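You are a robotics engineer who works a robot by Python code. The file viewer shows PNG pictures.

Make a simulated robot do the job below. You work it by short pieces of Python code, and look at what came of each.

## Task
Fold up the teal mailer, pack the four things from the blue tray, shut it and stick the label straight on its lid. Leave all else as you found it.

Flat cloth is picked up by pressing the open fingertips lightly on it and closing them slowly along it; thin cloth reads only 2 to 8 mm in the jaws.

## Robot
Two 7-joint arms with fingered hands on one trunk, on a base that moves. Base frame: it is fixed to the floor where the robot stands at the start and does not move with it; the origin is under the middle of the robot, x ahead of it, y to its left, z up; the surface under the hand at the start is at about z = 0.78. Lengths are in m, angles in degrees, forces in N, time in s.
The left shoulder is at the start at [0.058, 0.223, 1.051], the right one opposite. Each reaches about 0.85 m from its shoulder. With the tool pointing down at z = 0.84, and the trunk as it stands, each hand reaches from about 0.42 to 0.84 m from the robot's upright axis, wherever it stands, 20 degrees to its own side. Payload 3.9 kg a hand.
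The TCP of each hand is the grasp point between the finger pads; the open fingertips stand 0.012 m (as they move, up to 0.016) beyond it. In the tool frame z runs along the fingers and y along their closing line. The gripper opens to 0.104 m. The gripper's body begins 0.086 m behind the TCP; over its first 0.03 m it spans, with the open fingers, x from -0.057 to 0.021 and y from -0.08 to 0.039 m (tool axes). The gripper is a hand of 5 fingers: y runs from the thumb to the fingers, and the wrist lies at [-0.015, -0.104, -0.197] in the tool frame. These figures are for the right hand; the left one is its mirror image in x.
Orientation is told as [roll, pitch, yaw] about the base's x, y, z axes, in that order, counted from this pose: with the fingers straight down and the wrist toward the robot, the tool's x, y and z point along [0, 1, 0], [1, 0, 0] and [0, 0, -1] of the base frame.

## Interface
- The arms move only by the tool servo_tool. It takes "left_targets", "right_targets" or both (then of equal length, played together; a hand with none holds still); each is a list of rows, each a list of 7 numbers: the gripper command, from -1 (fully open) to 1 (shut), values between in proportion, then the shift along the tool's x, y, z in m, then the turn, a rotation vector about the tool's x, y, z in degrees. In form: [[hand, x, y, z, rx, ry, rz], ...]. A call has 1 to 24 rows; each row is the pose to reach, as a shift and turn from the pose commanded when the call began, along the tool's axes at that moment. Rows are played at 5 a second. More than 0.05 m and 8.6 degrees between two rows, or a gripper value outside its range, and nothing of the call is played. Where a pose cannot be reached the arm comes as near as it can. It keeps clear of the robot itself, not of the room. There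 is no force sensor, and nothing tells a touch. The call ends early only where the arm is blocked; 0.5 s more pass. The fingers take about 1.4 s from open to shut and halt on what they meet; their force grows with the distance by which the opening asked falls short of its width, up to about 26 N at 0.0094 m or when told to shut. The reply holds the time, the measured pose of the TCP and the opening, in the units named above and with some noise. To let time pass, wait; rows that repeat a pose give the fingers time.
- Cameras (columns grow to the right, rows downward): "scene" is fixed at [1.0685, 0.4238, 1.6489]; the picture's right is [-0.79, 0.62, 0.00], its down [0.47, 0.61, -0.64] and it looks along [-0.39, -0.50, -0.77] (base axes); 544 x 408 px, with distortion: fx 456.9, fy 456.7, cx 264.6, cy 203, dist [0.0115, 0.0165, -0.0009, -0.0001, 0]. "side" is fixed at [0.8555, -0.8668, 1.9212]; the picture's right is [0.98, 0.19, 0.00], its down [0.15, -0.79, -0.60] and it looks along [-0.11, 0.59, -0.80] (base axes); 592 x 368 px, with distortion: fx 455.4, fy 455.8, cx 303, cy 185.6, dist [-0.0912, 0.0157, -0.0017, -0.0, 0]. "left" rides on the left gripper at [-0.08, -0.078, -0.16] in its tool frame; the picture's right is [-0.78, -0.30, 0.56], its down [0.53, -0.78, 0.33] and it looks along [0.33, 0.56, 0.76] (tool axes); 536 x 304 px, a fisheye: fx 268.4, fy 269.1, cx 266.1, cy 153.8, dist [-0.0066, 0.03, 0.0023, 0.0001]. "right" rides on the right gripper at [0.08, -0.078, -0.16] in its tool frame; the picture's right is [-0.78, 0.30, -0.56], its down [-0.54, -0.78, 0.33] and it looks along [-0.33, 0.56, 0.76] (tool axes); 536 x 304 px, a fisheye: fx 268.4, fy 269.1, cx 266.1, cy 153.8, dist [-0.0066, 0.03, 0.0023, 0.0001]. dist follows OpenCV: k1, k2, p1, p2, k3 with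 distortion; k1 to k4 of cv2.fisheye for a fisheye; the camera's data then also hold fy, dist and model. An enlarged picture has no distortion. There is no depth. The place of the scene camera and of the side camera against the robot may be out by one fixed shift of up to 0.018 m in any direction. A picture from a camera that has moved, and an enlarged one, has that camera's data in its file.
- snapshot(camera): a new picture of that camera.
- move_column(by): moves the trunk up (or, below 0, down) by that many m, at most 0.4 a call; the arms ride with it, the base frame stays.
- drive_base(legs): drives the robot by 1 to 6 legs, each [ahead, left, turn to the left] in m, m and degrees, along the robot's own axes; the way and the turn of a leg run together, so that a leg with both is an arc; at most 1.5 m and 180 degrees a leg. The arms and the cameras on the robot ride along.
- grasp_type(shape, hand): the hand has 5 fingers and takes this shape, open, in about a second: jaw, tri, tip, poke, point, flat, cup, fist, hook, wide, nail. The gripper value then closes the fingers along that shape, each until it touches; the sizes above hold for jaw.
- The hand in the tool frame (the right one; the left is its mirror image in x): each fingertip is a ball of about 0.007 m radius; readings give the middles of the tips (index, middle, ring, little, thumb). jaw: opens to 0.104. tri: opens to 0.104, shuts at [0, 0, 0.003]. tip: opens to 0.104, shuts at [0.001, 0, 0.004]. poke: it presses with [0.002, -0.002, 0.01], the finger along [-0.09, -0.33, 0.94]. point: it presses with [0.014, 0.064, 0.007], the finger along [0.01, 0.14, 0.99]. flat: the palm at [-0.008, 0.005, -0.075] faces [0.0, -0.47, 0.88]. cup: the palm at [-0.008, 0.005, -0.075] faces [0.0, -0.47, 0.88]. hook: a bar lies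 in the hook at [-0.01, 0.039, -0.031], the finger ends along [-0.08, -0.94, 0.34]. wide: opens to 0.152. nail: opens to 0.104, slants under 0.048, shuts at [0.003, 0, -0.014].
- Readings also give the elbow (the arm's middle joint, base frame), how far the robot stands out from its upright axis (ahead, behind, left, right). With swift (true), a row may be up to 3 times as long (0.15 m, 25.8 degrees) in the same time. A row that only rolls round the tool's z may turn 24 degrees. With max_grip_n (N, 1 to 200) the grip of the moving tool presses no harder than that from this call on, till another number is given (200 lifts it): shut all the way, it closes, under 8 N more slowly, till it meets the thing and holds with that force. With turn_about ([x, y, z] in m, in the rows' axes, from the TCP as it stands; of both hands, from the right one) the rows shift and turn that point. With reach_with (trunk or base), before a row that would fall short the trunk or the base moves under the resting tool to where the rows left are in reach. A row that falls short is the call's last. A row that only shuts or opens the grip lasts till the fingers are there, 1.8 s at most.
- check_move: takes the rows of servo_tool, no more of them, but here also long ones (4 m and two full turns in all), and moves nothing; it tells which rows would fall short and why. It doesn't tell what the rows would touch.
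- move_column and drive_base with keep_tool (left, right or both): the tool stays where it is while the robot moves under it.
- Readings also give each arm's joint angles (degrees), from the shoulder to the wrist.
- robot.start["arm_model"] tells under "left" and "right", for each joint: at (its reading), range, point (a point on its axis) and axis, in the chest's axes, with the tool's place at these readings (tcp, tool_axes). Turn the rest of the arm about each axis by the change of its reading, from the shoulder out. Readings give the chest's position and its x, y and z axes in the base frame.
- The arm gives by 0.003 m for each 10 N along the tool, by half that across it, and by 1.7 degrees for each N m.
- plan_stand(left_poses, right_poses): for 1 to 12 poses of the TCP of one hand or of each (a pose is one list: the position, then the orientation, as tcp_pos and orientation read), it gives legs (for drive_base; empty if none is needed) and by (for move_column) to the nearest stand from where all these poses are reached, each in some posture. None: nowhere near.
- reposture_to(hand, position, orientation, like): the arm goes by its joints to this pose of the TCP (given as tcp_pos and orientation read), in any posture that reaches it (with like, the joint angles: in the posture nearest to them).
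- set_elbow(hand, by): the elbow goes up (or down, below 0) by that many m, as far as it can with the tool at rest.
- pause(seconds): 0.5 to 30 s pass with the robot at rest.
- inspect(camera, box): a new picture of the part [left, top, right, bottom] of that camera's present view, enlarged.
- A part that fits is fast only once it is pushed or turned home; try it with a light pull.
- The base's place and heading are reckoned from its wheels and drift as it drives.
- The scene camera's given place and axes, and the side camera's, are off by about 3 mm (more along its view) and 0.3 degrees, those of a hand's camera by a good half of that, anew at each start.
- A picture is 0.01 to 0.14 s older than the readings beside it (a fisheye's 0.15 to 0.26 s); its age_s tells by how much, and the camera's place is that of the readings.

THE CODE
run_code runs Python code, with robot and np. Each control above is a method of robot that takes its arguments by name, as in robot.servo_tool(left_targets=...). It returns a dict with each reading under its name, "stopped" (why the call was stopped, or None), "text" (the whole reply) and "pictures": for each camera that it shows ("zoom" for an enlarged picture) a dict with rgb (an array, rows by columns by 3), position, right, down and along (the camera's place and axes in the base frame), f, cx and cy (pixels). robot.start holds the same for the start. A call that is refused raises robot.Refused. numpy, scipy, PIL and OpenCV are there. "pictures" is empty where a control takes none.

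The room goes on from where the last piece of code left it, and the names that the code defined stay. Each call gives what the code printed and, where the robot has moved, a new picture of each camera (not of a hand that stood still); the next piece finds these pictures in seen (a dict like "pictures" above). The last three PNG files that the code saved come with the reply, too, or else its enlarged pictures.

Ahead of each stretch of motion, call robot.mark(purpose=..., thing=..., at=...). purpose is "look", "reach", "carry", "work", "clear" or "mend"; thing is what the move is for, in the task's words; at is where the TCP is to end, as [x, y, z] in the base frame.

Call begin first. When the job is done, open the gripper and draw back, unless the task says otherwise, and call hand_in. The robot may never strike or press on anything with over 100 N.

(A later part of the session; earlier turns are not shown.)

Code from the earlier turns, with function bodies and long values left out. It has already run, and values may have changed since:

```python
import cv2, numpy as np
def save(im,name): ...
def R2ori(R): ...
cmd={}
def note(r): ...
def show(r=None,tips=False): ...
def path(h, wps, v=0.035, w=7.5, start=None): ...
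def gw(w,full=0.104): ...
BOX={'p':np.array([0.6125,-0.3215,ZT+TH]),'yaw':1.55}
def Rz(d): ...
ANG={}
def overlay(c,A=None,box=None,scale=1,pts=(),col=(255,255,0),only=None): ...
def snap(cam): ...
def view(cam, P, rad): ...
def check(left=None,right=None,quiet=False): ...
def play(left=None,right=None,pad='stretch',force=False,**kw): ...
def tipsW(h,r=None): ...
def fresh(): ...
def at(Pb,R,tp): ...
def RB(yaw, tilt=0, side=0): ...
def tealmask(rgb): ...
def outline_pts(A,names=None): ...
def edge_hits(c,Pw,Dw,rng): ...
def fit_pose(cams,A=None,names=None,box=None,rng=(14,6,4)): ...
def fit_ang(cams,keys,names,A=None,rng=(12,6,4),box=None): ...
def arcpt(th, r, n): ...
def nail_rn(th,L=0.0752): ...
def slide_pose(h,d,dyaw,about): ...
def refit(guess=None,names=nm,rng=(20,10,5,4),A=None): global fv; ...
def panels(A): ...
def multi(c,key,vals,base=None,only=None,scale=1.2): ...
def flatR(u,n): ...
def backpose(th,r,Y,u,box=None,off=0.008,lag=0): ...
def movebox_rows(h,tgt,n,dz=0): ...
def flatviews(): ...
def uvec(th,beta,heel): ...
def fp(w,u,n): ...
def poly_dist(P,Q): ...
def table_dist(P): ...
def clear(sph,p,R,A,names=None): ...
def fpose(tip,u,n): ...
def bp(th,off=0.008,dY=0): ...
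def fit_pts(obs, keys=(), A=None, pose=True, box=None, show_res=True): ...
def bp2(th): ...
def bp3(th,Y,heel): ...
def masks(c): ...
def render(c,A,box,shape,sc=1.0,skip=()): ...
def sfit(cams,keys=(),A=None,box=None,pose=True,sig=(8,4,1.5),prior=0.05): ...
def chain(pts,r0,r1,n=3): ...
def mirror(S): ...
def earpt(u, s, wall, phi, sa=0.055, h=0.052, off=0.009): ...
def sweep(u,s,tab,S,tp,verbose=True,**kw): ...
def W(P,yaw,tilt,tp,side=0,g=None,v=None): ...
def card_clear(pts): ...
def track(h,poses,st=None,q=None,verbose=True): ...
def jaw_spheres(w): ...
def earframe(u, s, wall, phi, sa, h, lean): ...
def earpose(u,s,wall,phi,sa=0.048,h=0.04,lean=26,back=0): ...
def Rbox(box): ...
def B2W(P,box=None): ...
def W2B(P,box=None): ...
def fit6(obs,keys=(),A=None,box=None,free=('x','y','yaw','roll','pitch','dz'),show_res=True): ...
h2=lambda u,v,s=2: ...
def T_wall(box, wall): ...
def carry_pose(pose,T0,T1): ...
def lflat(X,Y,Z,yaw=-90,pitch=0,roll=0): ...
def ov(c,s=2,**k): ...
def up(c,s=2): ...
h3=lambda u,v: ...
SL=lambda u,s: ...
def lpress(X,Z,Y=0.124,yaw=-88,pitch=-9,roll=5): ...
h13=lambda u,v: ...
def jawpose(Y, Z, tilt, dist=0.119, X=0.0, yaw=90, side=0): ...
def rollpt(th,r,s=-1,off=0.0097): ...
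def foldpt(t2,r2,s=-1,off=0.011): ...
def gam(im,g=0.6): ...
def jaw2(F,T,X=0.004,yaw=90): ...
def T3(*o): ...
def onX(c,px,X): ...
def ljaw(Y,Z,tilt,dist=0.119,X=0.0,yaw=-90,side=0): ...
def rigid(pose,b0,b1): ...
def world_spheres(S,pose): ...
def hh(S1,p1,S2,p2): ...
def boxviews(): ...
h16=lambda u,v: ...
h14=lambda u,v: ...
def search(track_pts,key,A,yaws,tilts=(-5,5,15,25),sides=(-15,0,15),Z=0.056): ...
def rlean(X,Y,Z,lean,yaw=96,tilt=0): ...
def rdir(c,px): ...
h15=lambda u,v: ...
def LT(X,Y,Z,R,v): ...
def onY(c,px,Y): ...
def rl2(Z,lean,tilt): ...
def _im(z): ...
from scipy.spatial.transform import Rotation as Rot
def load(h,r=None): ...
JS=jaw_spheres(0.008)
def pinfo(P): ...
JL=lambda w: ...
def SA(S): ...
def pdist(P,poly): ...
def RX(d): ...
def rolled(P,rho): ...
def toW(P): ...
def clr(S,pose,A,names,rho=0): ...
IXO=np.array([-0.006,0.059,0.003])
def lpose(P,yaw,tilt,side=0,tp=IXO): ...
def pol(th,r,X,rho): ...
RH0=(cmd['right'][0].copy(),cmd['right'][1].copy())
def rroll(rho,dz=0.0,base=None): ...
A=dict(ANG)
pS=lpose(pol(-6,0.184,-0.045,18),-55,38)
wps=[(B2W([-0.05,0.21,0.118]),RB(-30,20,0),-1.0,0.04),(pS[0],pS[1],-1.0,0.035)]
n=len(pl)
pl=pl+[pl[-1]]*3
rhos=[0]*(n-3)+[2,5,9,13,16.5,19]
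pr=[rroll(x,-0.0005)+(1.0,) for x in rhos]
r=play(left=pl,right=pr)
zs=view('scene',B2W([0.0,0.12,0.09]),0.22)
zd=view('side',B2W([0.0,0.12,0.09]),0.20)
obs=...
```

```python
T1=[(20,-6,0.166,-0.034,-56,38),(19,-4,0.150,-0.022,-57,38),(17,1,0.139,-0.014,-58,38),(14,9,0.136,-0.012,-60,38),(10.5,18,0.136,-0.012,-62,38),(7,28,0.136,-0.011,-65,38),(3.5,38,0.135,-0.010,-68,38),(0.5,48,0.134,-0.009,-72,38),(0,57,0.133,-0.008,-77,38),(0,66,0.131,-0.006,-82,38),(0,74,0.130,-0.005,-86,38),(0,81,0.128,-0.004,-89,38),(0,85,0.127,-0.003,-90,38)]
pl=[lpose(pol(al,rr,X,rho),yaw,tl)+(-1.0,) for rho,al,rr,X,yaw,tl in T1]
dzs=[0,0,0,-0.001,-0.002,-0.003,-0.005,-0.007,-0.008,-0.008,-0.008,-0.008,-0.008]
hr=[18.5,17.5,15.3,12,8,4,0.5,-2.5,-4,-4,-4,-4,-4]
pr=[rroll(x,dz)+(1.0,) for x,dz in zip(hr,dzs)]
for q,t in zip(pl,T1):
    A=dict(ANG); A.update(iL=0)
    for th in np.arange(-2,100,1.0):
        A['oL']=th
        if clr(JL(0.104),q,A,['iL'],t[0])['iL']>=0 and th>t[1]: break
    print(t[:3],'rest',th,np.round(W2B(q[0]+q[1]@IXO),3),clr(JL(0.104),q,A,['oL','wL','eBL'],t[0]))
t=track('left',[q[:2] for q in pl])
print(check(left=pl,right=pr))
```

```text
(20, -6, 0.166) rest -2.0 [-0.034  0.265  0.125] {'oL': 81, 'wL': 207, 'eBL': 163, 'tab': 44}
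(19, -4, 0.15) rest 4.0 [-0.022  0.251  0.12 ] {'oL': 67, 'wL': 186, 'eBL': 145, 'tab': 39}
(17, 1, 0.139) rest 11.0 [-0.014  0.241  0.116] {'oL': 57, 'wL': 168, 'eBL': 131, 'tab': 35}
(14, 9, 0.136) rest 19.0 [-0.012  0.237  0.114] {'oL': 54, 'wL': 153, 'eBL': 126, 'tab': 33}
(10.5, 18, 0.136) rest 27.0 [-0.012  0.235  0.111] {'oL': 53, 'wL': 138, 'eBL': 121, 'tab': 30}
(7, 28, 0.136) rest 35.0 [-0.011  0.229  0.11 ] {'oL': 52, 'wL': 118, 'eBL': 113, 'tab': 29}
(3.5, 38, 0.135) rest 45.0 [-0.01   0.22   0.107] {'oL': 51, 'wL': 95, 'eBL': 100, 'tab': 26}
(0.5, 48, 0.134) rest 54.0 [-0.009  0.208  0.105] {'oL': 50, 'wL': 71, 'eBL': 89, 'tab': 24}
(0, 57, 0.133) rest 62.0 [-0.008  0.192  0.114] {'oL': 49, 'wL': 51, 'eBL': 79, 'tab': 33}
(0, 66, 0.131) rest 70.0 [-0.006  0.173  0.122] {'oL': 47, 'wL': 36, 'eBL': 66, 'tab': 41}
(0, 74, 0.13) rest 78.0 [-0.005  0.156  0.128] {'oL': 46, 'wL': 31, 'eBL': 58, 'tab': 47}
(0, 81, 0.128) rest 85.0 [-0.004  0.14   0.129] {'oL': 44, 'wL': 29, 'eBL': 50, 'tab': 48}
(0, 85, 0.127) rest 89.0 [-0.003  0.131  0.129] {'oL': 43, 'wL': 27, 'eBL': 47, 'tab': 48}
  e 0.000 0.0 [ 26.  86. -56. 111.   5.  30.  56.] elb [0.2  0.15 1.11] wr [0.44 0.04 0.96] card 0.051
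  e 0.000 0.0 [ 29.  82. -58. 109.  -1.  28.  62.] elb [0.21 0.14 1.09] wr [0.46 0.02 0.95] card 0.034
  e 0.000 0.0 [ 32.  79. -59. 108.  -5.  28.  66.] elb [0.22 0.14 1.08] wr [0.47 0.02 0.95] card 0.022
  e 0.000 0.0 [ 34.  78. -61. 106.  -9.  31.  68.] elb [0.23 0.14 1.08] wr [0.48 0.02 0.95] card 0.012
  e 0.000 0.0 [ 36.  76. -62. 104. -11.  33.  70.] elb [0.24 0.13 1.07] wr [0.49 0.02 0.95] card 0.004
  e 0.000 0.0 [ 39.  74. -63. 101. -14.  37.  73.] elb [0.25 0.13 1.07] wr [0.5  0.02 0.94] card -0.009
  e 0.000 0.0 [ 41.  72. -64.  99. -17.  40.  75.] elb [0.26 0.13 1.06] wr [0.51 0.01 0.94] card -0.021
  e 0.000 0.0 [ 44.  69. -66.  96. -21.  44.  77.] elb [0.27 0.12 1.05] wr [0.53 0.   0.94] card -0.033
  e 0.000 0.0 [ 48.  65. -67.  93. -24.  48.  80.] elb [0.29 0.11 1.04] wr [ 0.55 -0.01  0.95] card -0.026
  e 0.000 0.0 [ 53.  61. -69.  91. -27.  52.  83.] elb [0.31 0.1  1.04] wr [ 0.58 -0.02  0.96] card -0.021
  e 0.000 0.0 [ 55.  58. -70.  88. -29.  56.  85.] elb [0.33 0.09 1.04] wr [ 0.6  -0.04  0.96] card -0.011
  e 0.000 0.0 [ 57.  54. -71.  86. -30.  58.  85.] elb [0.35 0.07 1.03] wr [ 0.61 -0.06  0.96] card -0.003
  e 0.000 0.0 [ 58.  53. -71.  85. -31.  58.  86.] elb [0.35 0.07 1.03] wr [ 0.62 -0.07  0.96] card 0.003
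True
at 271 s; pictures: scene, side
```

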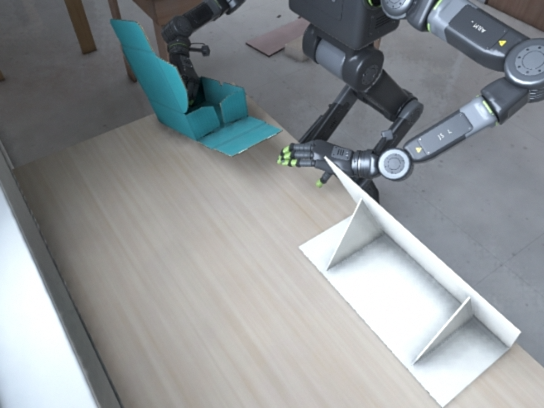

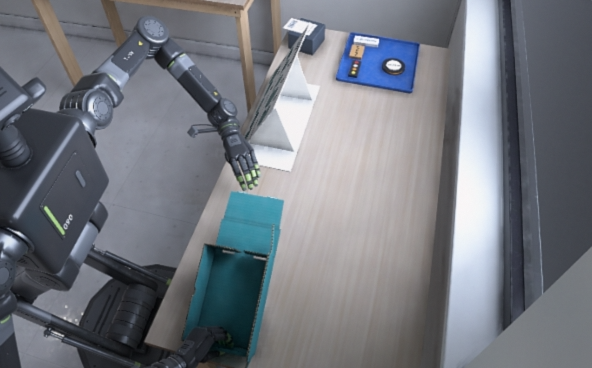

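```python
T1=[(20,-6,0.166,-0.038,-54,38),(19,-4,0.150,-0.028,-53,38),(17,1,0.139,-0.022,-52,38),(14,9,0.136,-0.020,-52,38),(10.5,18,0.136,-0.020,-52,38),(7,28,0.136,-0.019,-52,38),(3.5,38,0.135,-0.018,-53,38),(0.5,48,0.134,-0.017,-54,38),(0,57,0.133,-0.015,-56,38),(0,66,0.131,-0.013,-59,38),(0,74,0.130,-0.011,-62,38),(0,81,0.128,-0.009,-65,38),(0,85,0.127,-0.008,-68,38)]
pl=[lpose(pol(al,rr,X,rho),yaw,tl)+(-1.0,) for rho,al,rr,X,yaw,tl in T1]
for q,t in zip(pl,T1):
    A=dict(ANG); A.update(iL=0)
    for th in np.arange(-2,100,1.0):
        A['oL']=th
        if clr(JL(0.104),q,A,['iL'],t[0])['iL']>=0 and th>t[1]: break
    print(t[:3],'rest',th,np.round(W2B(q[0]+q[1]@IXO),3),clr(JL(0.104),q,A,['oL','wL','eBL'],t[0]))
t=track('left',[q[:2] for q in pl])
print(check(left=pl,right=pr))
```

```text
(20, -6, 0.166) rest -2.0 [-0.038  0.265  0.125] {'oL': 81, 'wL': 209, 'eBL': 164, 'tab': 44}
(19, -4, 0.15) rest 4.0 [-0.028  0.251  0.12 ] {'oL': 67, 'wL': 190, 'eBL': 146, 'tab': 39}
(17, 1, 0.139) rest 12.0 [-0.022  0.241  0.116] {'oL': 57, 'wL': 173, 'eBL': 133, 'tab': 35}
(14, 9, 0.136) rest 19.0 [-0.02   0.237  0.114] {'oL': 54, 'wL': 159, 'eBL': 127, 'tab': 33}
(10.5, 18, 0.136) rest 27.0 [-0.02   0.235  0.111] {'oL': 53, 'wL': 146, 'eBL': 123, 'tab': 30}
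(7, 28, 0.136) rest 36.0 [-0.019  0.229  0.11 ] {'oL': 53, 'wL': 130, 'eBL': 114, 'tab': 29}
(3.5, 38, 0.135) rest 45.0 [-0.018  0.22   0.107] {'oL': 51, 'wL': 110, 'eBL': 102, 'tab': 26}
(0.5, 48, 0.134) rest 54.0 [-0.017  0.208  0.105] {'oL': 50, 'wL': 90, 'eBL': 91, 'tab': 24}
(0, 57, 0.133) rest 62.0 [-0.015  0.192  0.114] {'oL': 49, 'wL': 73, 'eBL': 80, 'tab': 33}
(0, 66, 0.131) rest 70.0 [-0.013  0.173  0.122] {'oL': 47, 'wL': 57, 'eBL': 70, 'tab': 41}
(0, 74, 0.13) rest 78.0 [-0.011  0.156  0.128] {'oL': 46, 'wL': 47, 'eBL': 64, 'tab': 47}
(0, 81, 0.128) rest 85.0 [-0.009  0.14   0.129] {'oL': 44, 'wL': 43, 'eBL': 56, 'tab': 48}
(0, 85, 0.127) rest 89.0 [-0.008  0.131  0.129] {'oL': 43, 'wL': 42, 'eBL': 52, 'tab': 48}
  e 0.000 0.0 [ 23.  87. -56. 113.  12.  27.  50.] elb [0.2  0.15 1.12] wr [0.43 0.03 0.96] card 0.061
  e 0.000 0.0 [ 24.  84. -56. 114.  10.  23.  51.] elb [0.2  0.14 1.11] wr [0.43 0.02 0.95] card 0.053
  e 0.000 0.0 [ 25.  82. -56. 114.  10.  20.  51.] elb [0.21 0.14 1.09] wr [0.44 0.   0.95] card 0.050
  e 0.000 0.0 [ 25.  81. -56. 114.   9.  20.  51.] elb [0.21 0.14 1.09] wr [0.44 0.   0.95] card 0.048
  e 0.000 0.0 [ 25.  81. -56. 114.   9.  19.  51.] elb [0.21 0.14 1.09] wr [ 0.44 -0.    0.95] card 0.047
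  e 0.000 0.0 [ 25.  80. -56. 114.   8.  18.  51.] elb [0.21 0.14 1.08] wr [ 0.44 -0.01  0.94] card 0.047
  e 0.000 0.0 [ 28.  79. -59. 114.   5.  18.  54.] elb [0.22 0.14 1.08] wr [ 0.44 -0.01  0.94] card 0.044
  e 0.000 0.0 [ 31.  77. -61. 114.   3.  17.  56.] elb [0.23 0.14 1.07] wr [ 0.45 -0.02  0.94] card 0.043
  e 0.000 0.0 [ 37.  76. -66. 114.  -3.  16.  62.] elb [0.24 0.13 1.07] wr [ 0.46 -0.04  0.95] card 0.046
  e 0.000 0.0 [ 45.  74. -72. 114.  -9.  17.  70.] elb [0.25 0.13 1.07] wr [ 0.47 -0.05  0.96] card 0.048
  e 0.000 0.0 [ 51.  71. -77. 113. -13.  18.  75.] elb [0.27 0.12 1.07] wr [ 0.49 -0.06  0.96] card 0.050
  e 0.000 0.0 [ 56.  69. -80. 111. -16.  20.  78.] elb [0.29 0.12 1.07] wr [ 0.5  -0.07  0.96] card 0.052
  e 0.000 0.0 [ 58.  66. -82. 109. -18.  23.  80.] elb [0.3  0.11 1.06] wr [ 0.52 -0.08  0.96] card 0.047
True
at 273 s; pictures: scene, side
```

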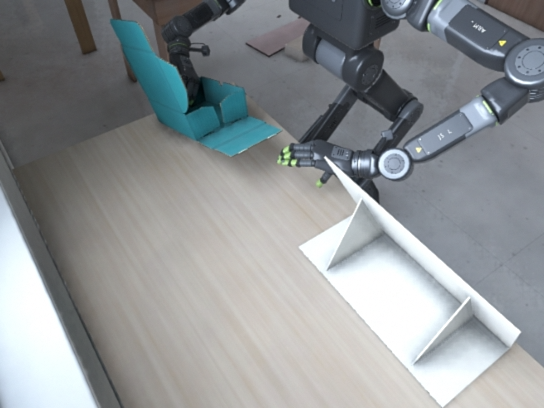

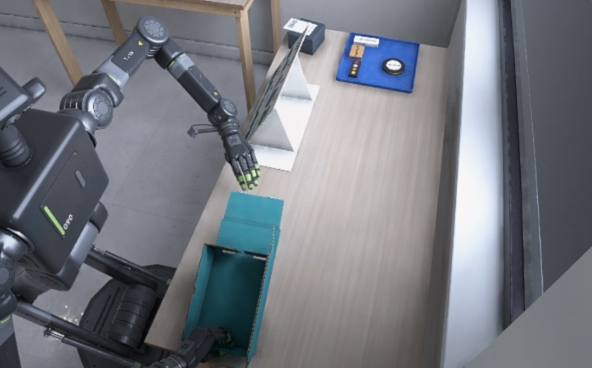

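```python
robot.mark(purpose='work',thing='left side wall of the teal mailer',at=[float(x) for x in pl[8][0]])
PL1,PR1=pl,pr
r=play(left=pl[:9],right=pr[:9]); show(r); load('right',r); load('left',r)
zs=view('scene',B2W([0.0,0.10,0.09]),0.18); zd=view('side',B2W([0.0,0.10,0.09]),0.16)
A=dict(ANG); A.update(oL=62,iL=0)
save(overlay(zs,A=A,scale=1.5),'a.png'); save(overlay(zd,A=A,scale=1.5),'b.png')
```

```text
t 275.3 stopped None base [0.152, -0.4077, -0.6] chest [0.1356, -0.4078, 1.1482]
  left [ 0.5564 -0.2124  0.8612] [0.1, -38.3, -56.8] w 0.0964 d(mm) [-1.5  2.3  3.4] da 1.1 q [ 32  76 -60 115  -6  18  65] elb [0.23 0.13 1.07]
  right [ 0.594  -0.5639  0.7967] [-35.3, 5.8, 91.5] w 0.0079 d(mm) [1.  0.5 8.2] da 1.4 q [ 20  41 -31 117  53 -61 -65] elb [ 0.26 -0.84  0.91]
right F(box) [18.4  1.7 37.7] rot dev(box) [ 0.82 -0.61 -0.94] M [ 0.48 -0.36 -0.55] tcp box [-0.0014 -0.1134  0.0192]
left F(box) [-5.3  7.6 11.3] rot dev(box) [ 0.15 -0.78 -0.71] M [ 0.09 -0.46 -0.42] tcp box [-0.0378  0.2382  0.0837]
at 275 s; pictures: scene, right, left, side, a.png, b.png
```

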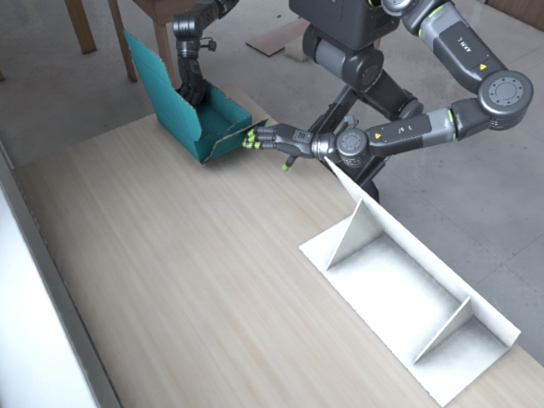

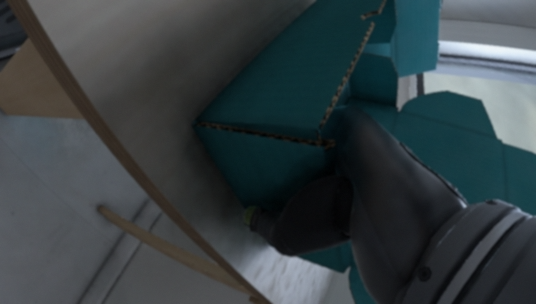

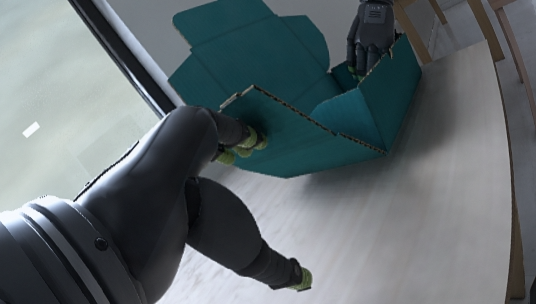

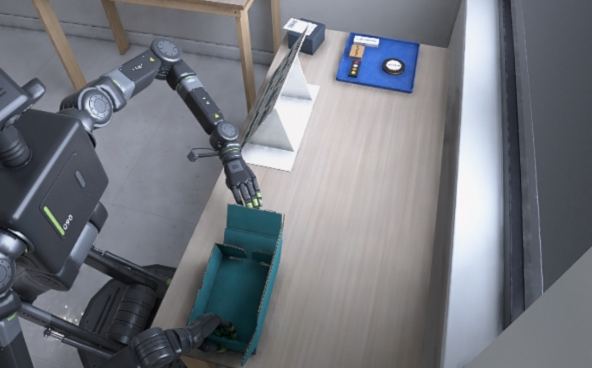

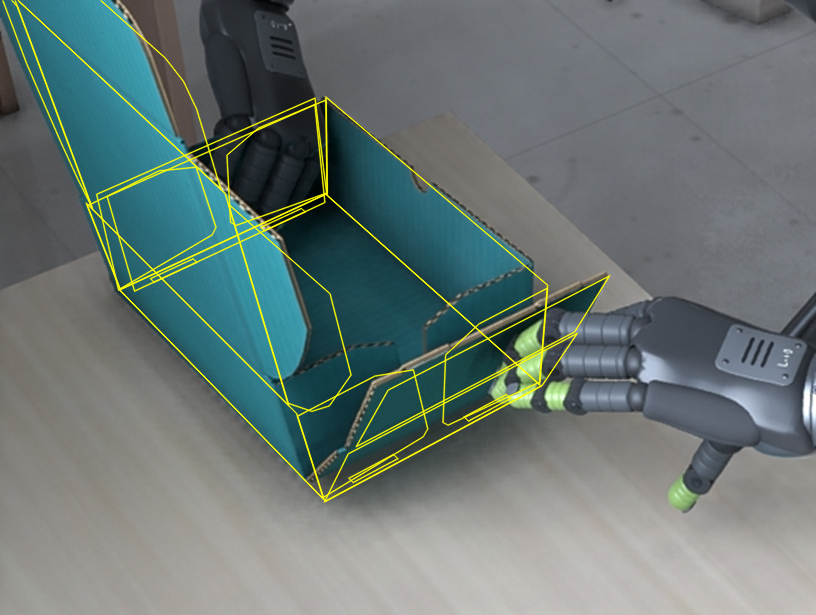

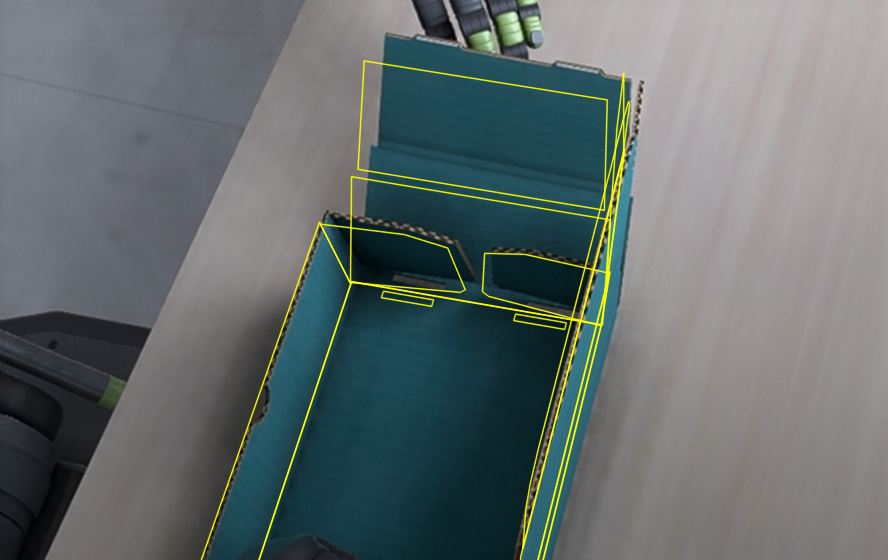

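```python
def TT(a,b,s=1.5): return W2B(T3((zs,(a[0]/s,a[1]/s)),(zd,(b[0]/s,b[1]/s))))
for k,(a,b) in {'tipF':((608,275),(386,35)),'tipB':((373,380),(630,80)),'FLtop':((531,262),(327,212))}.items(): print(k,np.round(TT(a,b),4))
cl=snap('left'); 
for k,(a,b) in {'baseBL':((307,481),(284,178)),'midB':((345,450),None)}.items():
    if b: print(k,np.round(W2B(T3((zs,(a[0]/1.5,a[1]/1.5)),(cl,b))),4))
print('baseFL',np.round(onX(cl,(384,154),-0.077),4), 'midF', np.round(W2B(T3((zd,(371/1.5,147/1.5)),(cl,(333,133)))),4))
print('index',np.round(W2B(tipsW('left',r)[0]),4))
zw=view('side',B2W([0.08,0.16,0.14]),0.07); save(gam(zw['rgb'],0.7),'a.png')
zl=view('left',B2W([0.08,0.15,0.15]),0.09); save(gam(zl['rgb'],0.6),'b.png')
print('wing top outer corner',np.round(W2B(T3((zs,(284/1.5,236/1.5)),(cl,(169,80)))),4))
```

```text
tipF [-0.0619  0.2054  0.1546]
tipB [0.0852 0.1989 0.1582]
FLtop [-0.0781  0.115   0.097 ]
baseBL [0.0892 0.1204 0.0258]
baseFL [-0.077   0.1378  0.0344] midF [-0.0673  0.1688  0.0871]
index [-0.0178  0.1956  0.1167]
wing top outer corner [0.0982 0.1523 0.2259]
at 278 s; pictures: a.png, b.png
```

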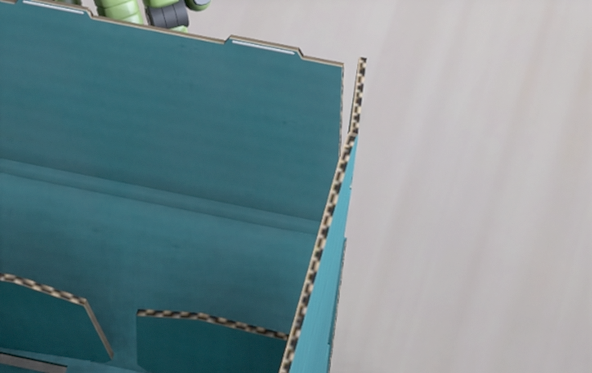

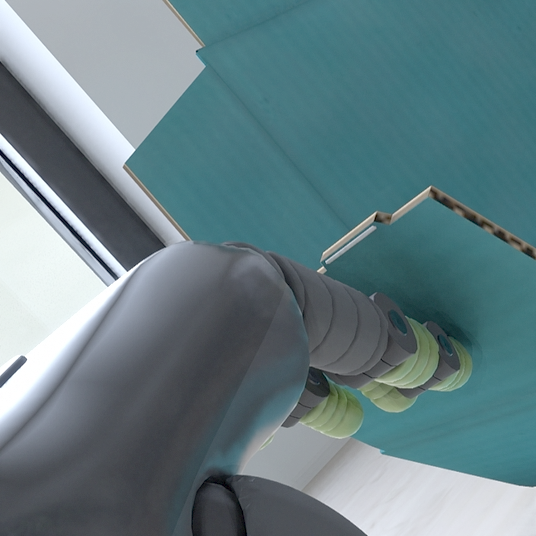

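```python
RHD=cmd['right']
BOX.update(p=np.array([0.599,-0.4505,0.7802]),yaw=-1.8)
T2=[(0,66,0.132,-0.020,-57,38),(0,74,0.131,-0.018,-60,38),(0,81,0.129,-0.016,-63,38),(0,86,0.127,-0.014,-66,38),(0,89,0.126,-0.013,-68,38)]
pl=[lpose(pol(al,rr,X,rho),yaw,tl)+(-1.0,) for rho,al,rr,X,yaw,tl in T2]
t=track('left',[q[:2] for q in pl])
robot.mark(purpose='work',thing='left side wall of the teal mailer',at=[float(x) for x in pl[-1][0]])
r=play(left=pl); show(r); load('right',r); load('left',r)
zs=view('scene',B2W([0.0,0.08,0.09]),0.16); zd=view('side',B2W([0.0,0.08,0.09]),0.14)
A=dict(ANG); A.update(oL=85,iL=25)
save(overlay(zs,A=A,scale=1.5),'a.png'); save(gam(overlay(zd,A=A,scale=1.5),0.8),'b.png')
```

```text
e 0.000 0.0 [ 42.  74. -68. 114. -14.  18.  74.] elb [0.25 0.13 1.06] wr [ 0.48 -0.05  0.96] card 0.045
  e 0.000 0.0 [ 48.  71. -72. 113. -18.  19.  80.] elb [0.27 0.12 1.06] wr [ 0.49 -0.06  0.96] card 0.048
  e 0.000 0.0 [ 52.  69. -75. 111. -21.  21.  83.] elb [0.28 0.11 1.06] wr [ 0.5  -0.07  0.96] card 0.051
  e 0.000 0.0 [ 54.  66. -77. 109. -23.  24.  84.] elb [0.3  0.11 1.05] wr [ 0.52 -0.08  0.96] card 0.047
  e 0.000 0.0 [ 56.  65. -77. 107. -24.  26.  85.] elb [0.31 0.1  1.05] wr [ 0.53 -0.08  0.96] card 0.046
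t 279.4 stopped None base [0.1521, -0.4076, -0.6] chest [0.1355, -0.4056, 1.1496]
  left [ 0.5797 -0.2793  0.874 ] [-0.1, -38.4, -70.7] w 0.0968 d(mm) [0.  1.3 1.8] da 1.0 q [ 55  65 -76 107 -24  26  85] elb [0.3  0.11 1.05]
  right [ 0.5938 -0.5636  0.7973] [-35.3, 5.8, 91.3] w 0.0086 d(mm) [0.8 0.8 8.8] da 1.5 q [ 20  41 -31 117  53 -61 -64] elb [ 0.27 -0.84  0.91]
right F(box) [18.1  4.2 40. ] rot dev(box) [ 0.84 -0.58 -1.14] M [ 0.49 -0.34 -0.67] tcp box [-0.0016 -0.1132  0.0198]
left F(box) [1.6 4.6 6.2] rot dev(box) [-0.17 -0.69 -0.73] M [-0.1  -0.4  -0.43] tcp box [-0.0247  0.1705  0.0965]
at 280 s; pictures: scene, left, side, a.png, b.png
```

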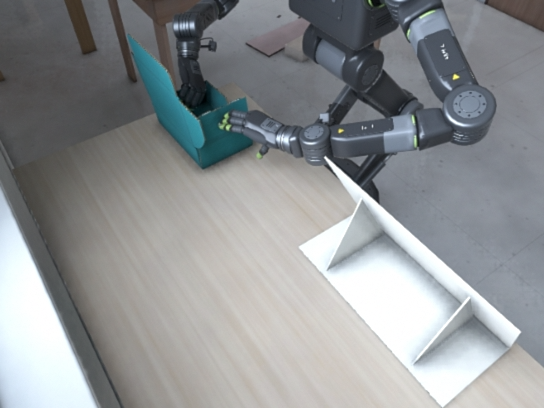

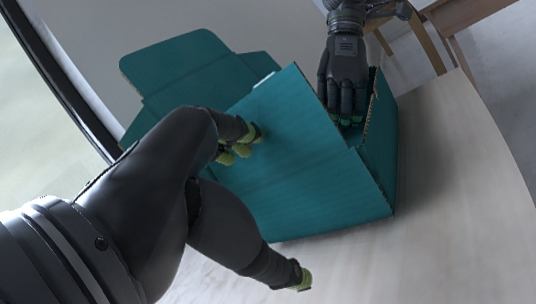

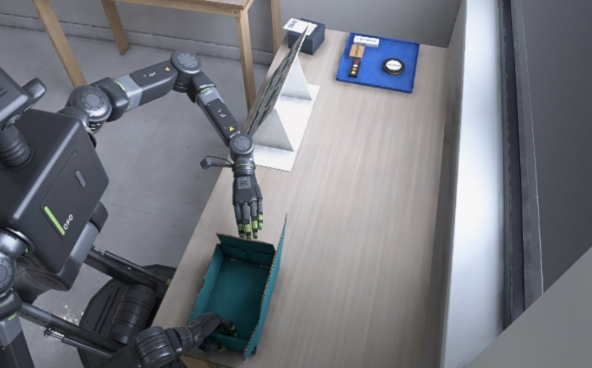

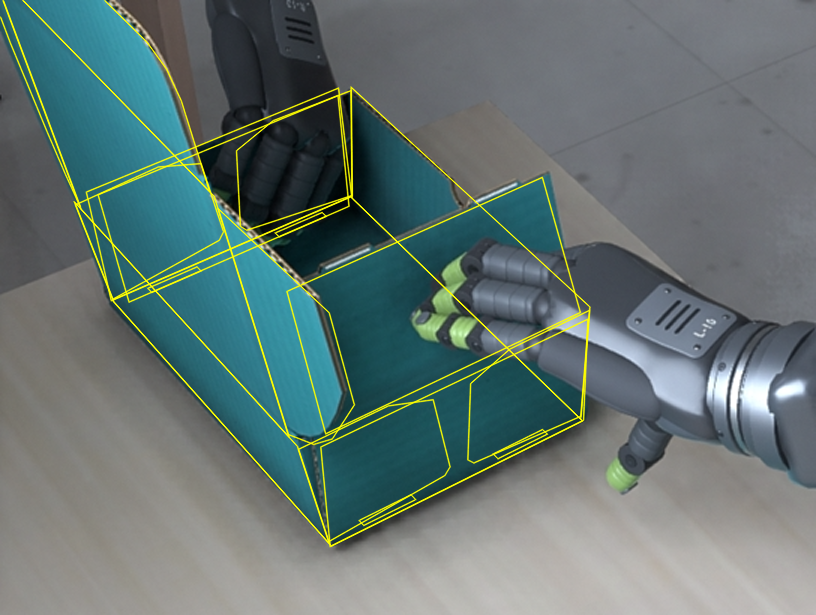

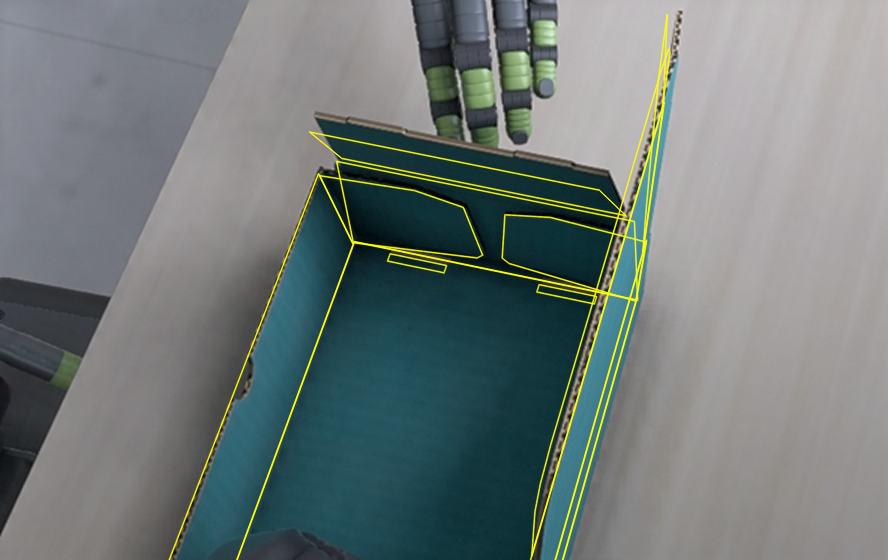

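```python
def lFT(F,tilt,dist,X,yaw=-90):
    w=min(max(dist-0.015,0),0.104)
    tp=np.array([-0.006,w/2+0.007,0.003])
    return lpose([X,F[0],F[1]-0.002],yaw,tilt,0,tp)+(gw(w),)
def lFT2(F,T,X,yaw=-90):
    return lFT(F,np.degrees(np.arctan2(F[1]-T[1],T[0]-F[0])),np.hypot(F[0]-T[0],F[1]-T[1]),X,yaw)
pl=[lFT(foldpt(22,0.047,1),38,0.119,-0.011,-72),lFT(foldpt(38,0.044,1),38,0.112,-0.009,-77),lFT(foldpt(54,0.041,1),38,0.104,-0.007,-82),lFT(foldpt(70,0.038,1),37,0.096,-0.005,-87),lFT(foldpt(85,0.036,1),36,0.088,-0.003,-90),
    lFT2((0.081,0.083),(0.148,0.038),-0.002),lFT2((0.0805,0.076),(0.141,0.040),-0.002),lFT2((0.080,0.070),(0.134,0.042),-0.002)]
for q in pl:
    w=0.104*(1-q[2])/2
    A=dict(ANG); A.update(oL=90)
    for th in np.arange(0,180,2.0):
        A['iL']=th
        if clr(JL(w),q,A,['iL'])['iL']>=0 and th>5+0*th and th>=np.degrees(np.arctan2(0.1177-W2B(q[0]+q[1]@np.array([-0.006,w/2+0.007,0.003]))[1],W2B(q[0]+q[1]@np.array([-0.006,w/2+0.007,0.003]))[2]-0.082))%360: break
    print(np.round(W2B(q[0]),3),round(w,3),'rest',th,clr(JL(w),q,A,['oL','wL','lid','F']))
t=track('left',[q[:2] for q in pl]); print(check(left=pl))
```

```text
[-0.019  0.157  0.091] 0.104 rest 26.0 {'oL': 37, 'wL': 48, 'lid': 57, 'F': 81, 'tab': 44}
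[-0.013  0.144  0.087] 0.097 rest 42.0 {'oL': 35, 'wL': 46, 'lid': 49, 'F': 80, 'tab': 42}
[-0.006  0.133  0.081] 0.089 rest 60.0 {'oL': 32, 'wL': 38, 'lid': 44, 'F': 78, 'tab': 38}
[-0.     0.125  0.074] 0.081 rest 76.0 {'oL': 31, 'wL': 28, 'lid': 40, 'F': 77, 'tab': 35}
[0.004 0.119 0.068] 0.073 rest 92.0 {'oL': 23, 'wL': 21, 'lid': 37, 'F': 77, 'tab': 31}
[0.005 0.116 0.061] 0.066 rest 108.0 {'oL': 18, 'wL': 19, 'lid': 35, 'F': 76, 'tab': 28}
[0.005 0.112 0.059] 0.055 rest 118.0 {'oL': 11, 'wL': 19, 'lid': 34, 'F': 76, 'tab': 30}
[0.005 0.108 0.057] 0.046 rest 126.0 {'oL': 4, 'wL': 21, 'lid': 34, 'F': 75, 'tab': 32}
  e 0.000 0.0 [ 57.  61. -78. 103. -26.  30.  86.] elb [0.32 0.09 1.04] wr [ 0.55 -0.09  0.96] card 0.041
  e 0.000 0.0 [ 59.  56. -79.  98. -27.  36.  86.] elb [0.34 0.08 1.04] wr [ 0.57 -0.1   0.96] card 0.038
  e 0.000 0.0 [ 61.  52. -79.  92. -27.  42.  85.] elb [0.36 0.06 1.03] wr [ 0.59 -0.11  0.95] card 0.033
  e 0.000 0.0 [ 63.  48. -81.  86. -28.  48.  84.] elb [0.38 0.05 1.03] wr [ 0.62 -0.12  0.95] card 0.031
  e 0.000 0.0 [ 64.  45. -82.  82. -29.  52.  84.] elb [0.39 0.03 1.03] wr [ 0.63 -0.13  0.94] card 0.033
  e 0.000 0.0 [ 65.  44. -83.  82. -31.  51.  86.] elb [0.4  0.03 1.03] wr [ 0.63 -0.14  0.94] card 0.037
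  e 0.000 0.0 [ 67.  44. -85.  84. -34.  49.  89.] elb [0.4  0.03 1.04] wr [ 0.63 -0.15  0.95] card 0.042
  e 0.000 0.0 [ 70.  43. -88.  85. -37.  47.  93.] elb [0.41 0.03 1.05] wr [ 0.63 -0.16  0.96] card 0.048
True
at 282 s; pictures: scene, side
```

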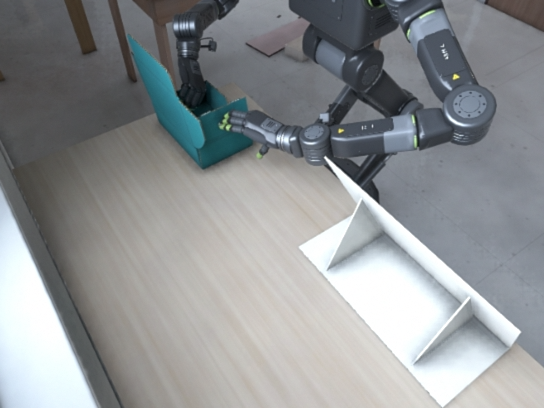

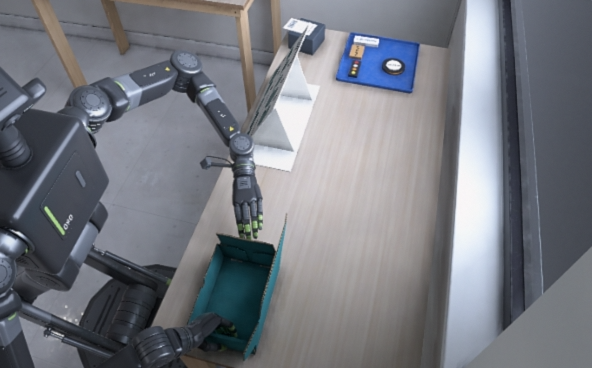

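```python
RH1=(cmd['right'][0]+np.array([0,0,0.004]),cmd['right'][1],1.0)
pr=[(cmd['right'][0],cmd['right'][1],1.0)]*2+[(cmd['right'][0]+np.array([0,0,0.002]),cmd['right'][1],1.0)]+[RH1]*5
robot.mark(purpose='work',thing='left inner wall of the teal mailer',at=[float(x) for x in pl[-1][0]])
r=play(left=pl,right=pr); show(r,tips=True); load('right',r); load('left',r)
print(np.round([W2B(t) for t in tipsW('left',r)],4))
zs=view('scene',B2W([0.0,0.08,0.06]),0.14); zd=view('side',B2W([0.0,0.08,0.06]),0.11)
A=dict(ANG); A.update(oL=90,iL=125)
save(overlay(zs,A=A,scale=1.5),'a.png'); save(gam(overlay(zd,A=A,scale=1.5),0.7),'b.png')
zl=view('left',B2W([-0.075,0.11,0.06]),0.06); save(gam(zl['rgb'],0.6),'c.png')
```

```text
t 283.8 stopped None base [0.1521, -0.4077, -0.6] chest [0.1379, -0.4061, 1.1506]
  left [ 0.6091 -0.3413  0.8389] [0.4, -28.1, -93.2] w 0.077 d(mm) [2.2 1.6 4.5] da 1.5 q [ 69  44 -87  85 -37  47  92] elb [0.4  0.03 1.05]
    tips [[-0.0059, 0.0467, 0.0057], [0.0125, 0.0446, 0.0036], [0.0291, 0.045, -0.0001], [0.043, 0.0464, -0.0141], [-0.0003, -0.0388, 0.003]]
  right [ 0.5934 -0.5641  0.7977] [-34.8, 6.1, 91.1] w 0.0082 d(mm) [0.4 0.3 5.2] da 1.5 q [ 20  41 -31 117  52 -62 -64] elb [ 0.26 -0.84  0.91]
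    tips [[0.0064, 0.0092, 0.0006], [-0.01, 0.0074, 0.0029], [-0.0283, 0.0066, -0.0009], [-0.0419, 0.0104, -0.0132], [0.0, -0.009, 0.0017]]
right F(box) [10.3  1.2 23.5] rot dev(box) [ 0.51 -0.1  -1.4 ] M [ 0.3  -0.06 -0.82] tcp box [-0.002  -0.1137  0.0202]
left F(box) [14.2  3.6 15.9] rot dev(box) [-0.71 -0.84 -1.09] M [-0.42 -0.49 -0.64] tcp box [0.0067 0.1095 0.0614]
[[-0.0011  0.0658  0.0783]
 [ 0.0173  0.068   0.0794]
 [ 0.0339  0.0688  0.0831]
 [ 0.0478  0.0736  0.0963]
 [ 0.0079  0.1423  0.0405]]
at 285 s; pictures: scene, left, side, a.png, b.png, c.png
```

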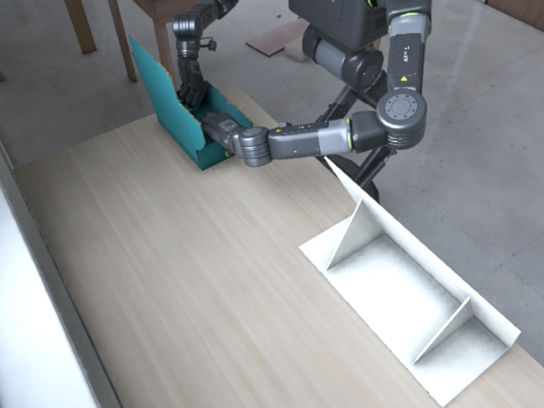

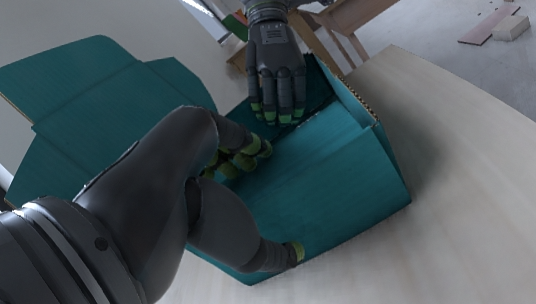

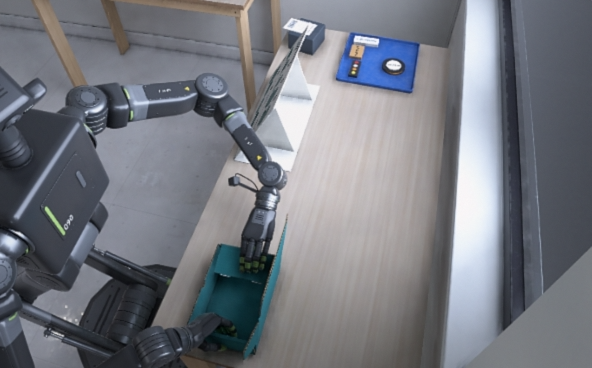

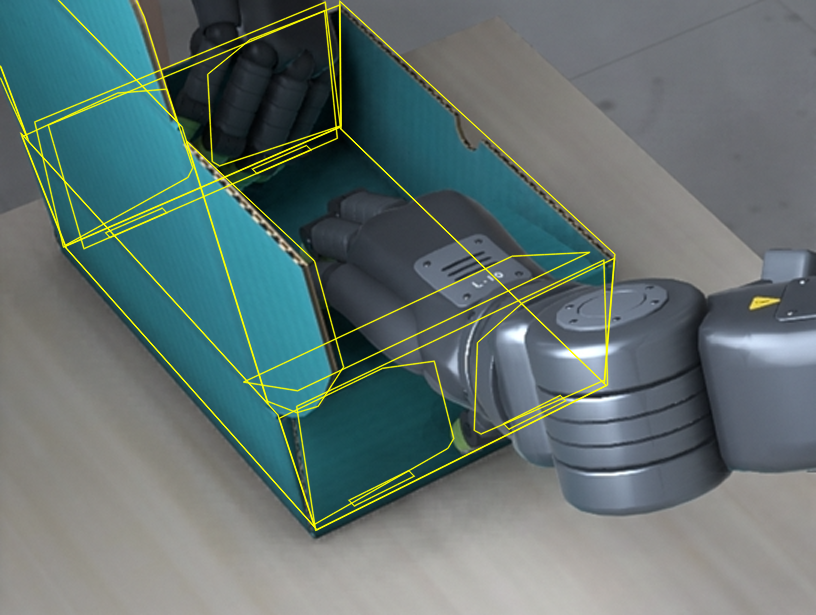

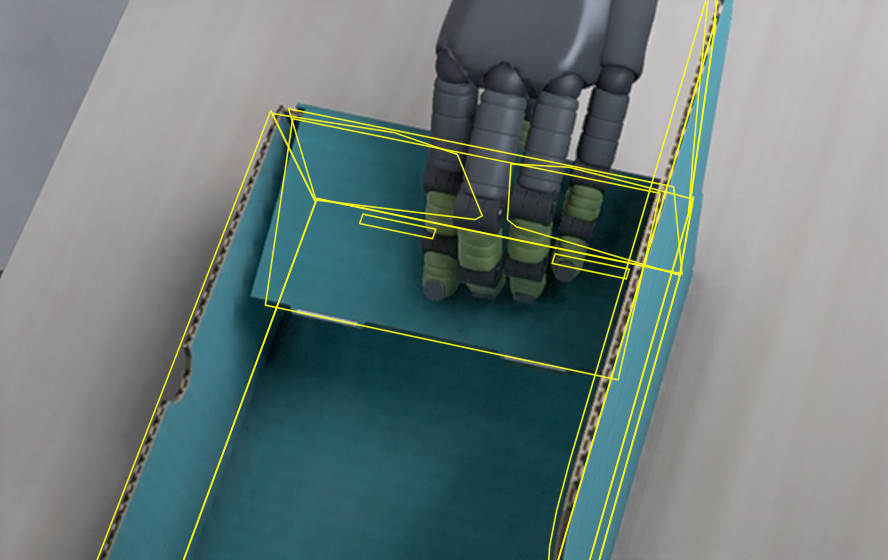

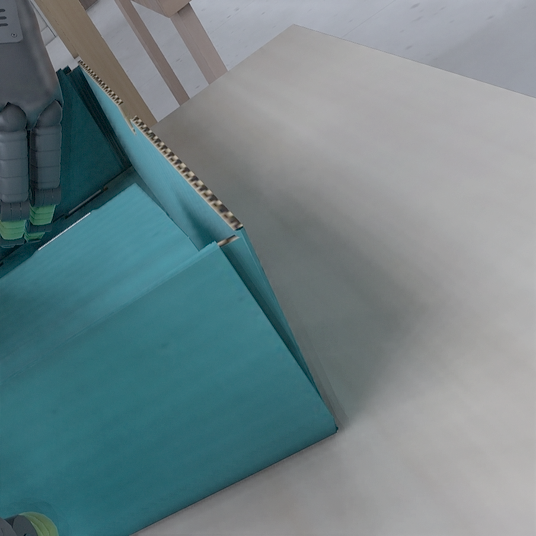

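```python
r=robot.pause(seconds=0.5); note(r); show(r,tips=True); load('left',r)
print(np.round([W2B(t) for t in tipsW('left',r)],4))
zd=view('side',B2W([0.0,0.08,0.06]),0.11); zl=view('left',B2W([-0.075,0.10,0.06]),0.05); zr=view('right',B2W([0.0,0.10,0.06]),0.10)
save(gam(overlay(zd,A=A,scale=1.5,only=['iL','oL']),0.7),'a.png'); save(gam(zl['rgb'],0.6),'b.png'); save(gam(overlay(zr,A=A,only=['iL','oL']),0.6),'c.png')
```

```text
t 287.2 stopped None base [0.1521, -0.4076, -0.6] chest [0.1379, -0.4061, 1.1506]
  left [ 0.6091 -0.3414  0.8386] [0.6, -28.0, -93.3] w 0.077 d(mm) [2.2 1.5 4.2] da 1.6 q [ 69  44 -87  86 -37  47  92] elb [0.4  0.03 1.05]
    tips [[-0.006, 0.0492, 0.006], [0.0125, 0.0446, 0.0036], [0.0291, 0.045, -0.0001], [0.043, 0.0464, -0.0141], [-0.0002, -0.0402, 0.0038]]
  right [ 0.5934 -0.5641  0.7977] [-34.9, 6.1, 91.2] w 0.0085 d(mm) [0.4 0.3 5.2] da 1.4 q [ 20  41 -31 117  52 -62 -64] elb [ 0.26 -0.84  0.91]
    tips [[0.0064, 0.0092, 0.0006], [-0.0111, 0.0087, 0.0027], [-0.0267, 0.0069, 0.0003], [-0.0419, 0.0104, -0.0132], [0.0, -0.009, 0.0017]]
left F(box) [14.2  3.4 14.8] rot dev(box) [-0.61 -1.01 -1.1 ] M [-0.36 -0.6  -0.65] tcp box [0.0067 0.1094 0.0611]
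[[-0.0014  0.0634  0.0788]
 [ 0.0173  0.0679  0.0791]
 [ 0.0339  0.0686  0.0828]
 [ 0.0477  0.0734  0.0961]
 [ 0.0081  0.143   0.0389]]
at 287 s; pictures: scene, side, a.png, b.png, c.png
```

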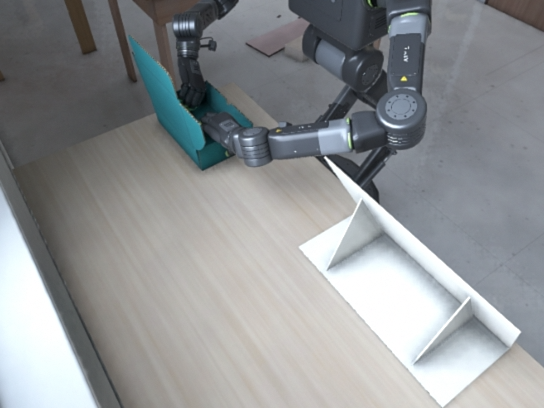

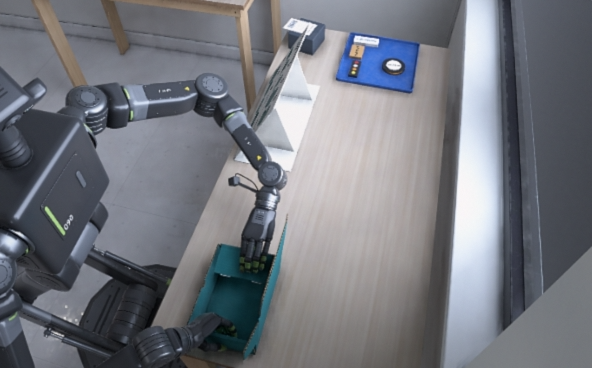

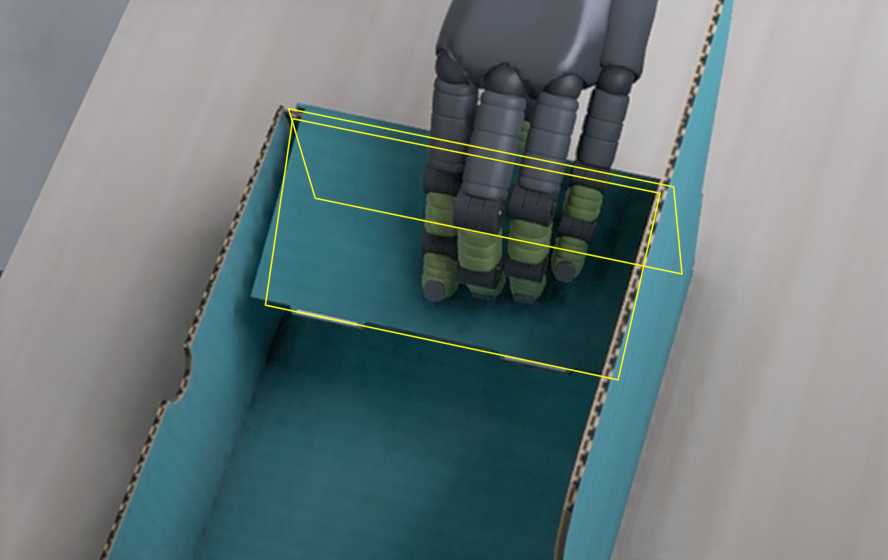

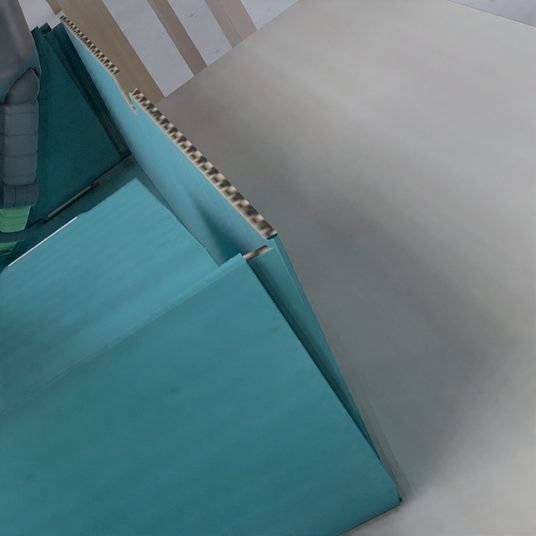

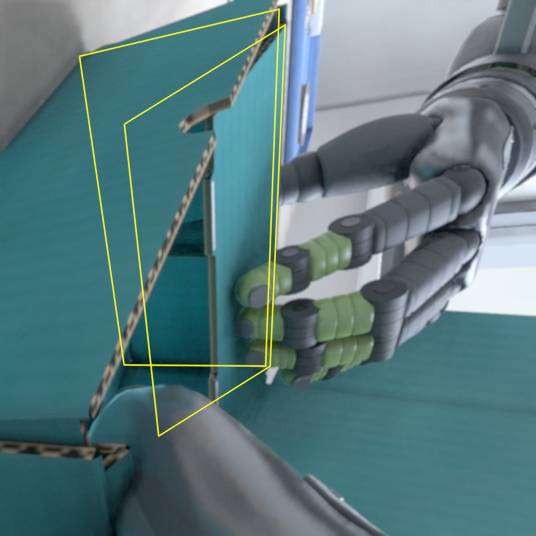

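```python
pl=[lFT2((0.080,0.063),(0.133,0.042),-0.004,-89),lFT2((0.080,0.056),(0.132,0.042),-0.004,-89),lFT2((0.080,0.049),(0.130,0.042),-0.004,-89),lFT2((0.083,0.045),(0.130,0.040),-0.004,-89)]
pl=pl+[pl[-1]]
for q in pl: print(np.round(W2B(q[0]),3),np.round(R2ori(q[1]),1),round(0.104*(1-q[2])/2,3))
robot.mark(purpose='work',thing='left inner wall of the teal mailer',at=[float(x) for x in pl[-1][0]])
r=play(left=pl); show(r,tips=True); load('left',r)
print(np.round([W2B(t) for t in tipsW('left',r)],4))
zd=view('side',B2W([0.0,0.08,0.05]),0.10); zl=view('left',B2W([-0.075,0.10,0.05]),0.05); zr=view('right',B2W([0.0,0.10,0.06]),0.10)
A.update(iL=145)
save(gam(overlay(zd,A=A,scale=1.5,only=['iL','oL']),0.7),'a.png'); save(gam(zl['rgb'],0.6),'b.png'); save(gam(overlay(zr,A=A,only=['iL','oL']),0.6),'c.png')
```

```text
[0.002 0.107 0.053] [ -0.4 -21.6 -90.7] 0.042
[0.002 0.106 0.05 ] [ -0.3 -15.1 -90.8] 0.039
[0.002 0.105 0.047] [ -0.1  -8.  -90.8] 0.035
[0.002 0.106 0.044] [ -0.1  -6.1 -90.8] 0.032
[0.002 0.106 0.044] [ -0.1  -6.1 -90.8] 0.032
t 288.9 stopped None base [0.152, -0.4077, -0.6] chest [0.1381, -0.4066, 1.1505]
  left [ 0.6049 -0.344   0.8229] [0.1, -6.3, -91.9] w 0.0667 d(mm) [0.5 0.3 1.9] da 1.1 q [  87   38 -105   92  -57   40  120] elb [0.45 0.   1.11]
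    tips [[-0.0065, 0.0457, 0.0047], [0.0116, 0.0404, 0.0032], [0.0279, 0.0395, 0.0003], [0.0436, 0.042, -0.0123], [-0.0007, -0.0346, 0.0028]]
  right [ 0.5955 -0.5636  0.7972] [-34.9, 6.0, 91.2] w 0.0085 d(mm) [2.5 0.8 4.7] da 1.4 q [ 20  41 -31 117  53 -62 -64] elb [ 0.26 -0.84  0.91]
    tips [[0.0064, 0.0092, 0.0006], [-0.0111, 0.0087, 0.0027], [-0.0267, 0.0069, 0.0003], [-0.0419, 0.0104, -0.0132], [0.0, -0.009, 0.0017]]
left F(box) [3.5 1.5 6.2] rot dev(box) [-0.23 -0.21 -1.08] M [-0.13 -0.13 -0.64] tcp box [0.0026 0.1066 0.0454]
[[-0.0049  0.0608  0.0457]
 [ 0.0133  0.0659  0.0467]
 [ 0.0296  0.0668  0.0495]
 [ 0.0453  0.0654  0.0624]
 [ 0.0026  0.1407  0.0388]]
at 289 s; pictures: scene, left, side, a.png, b.png, c.png
```

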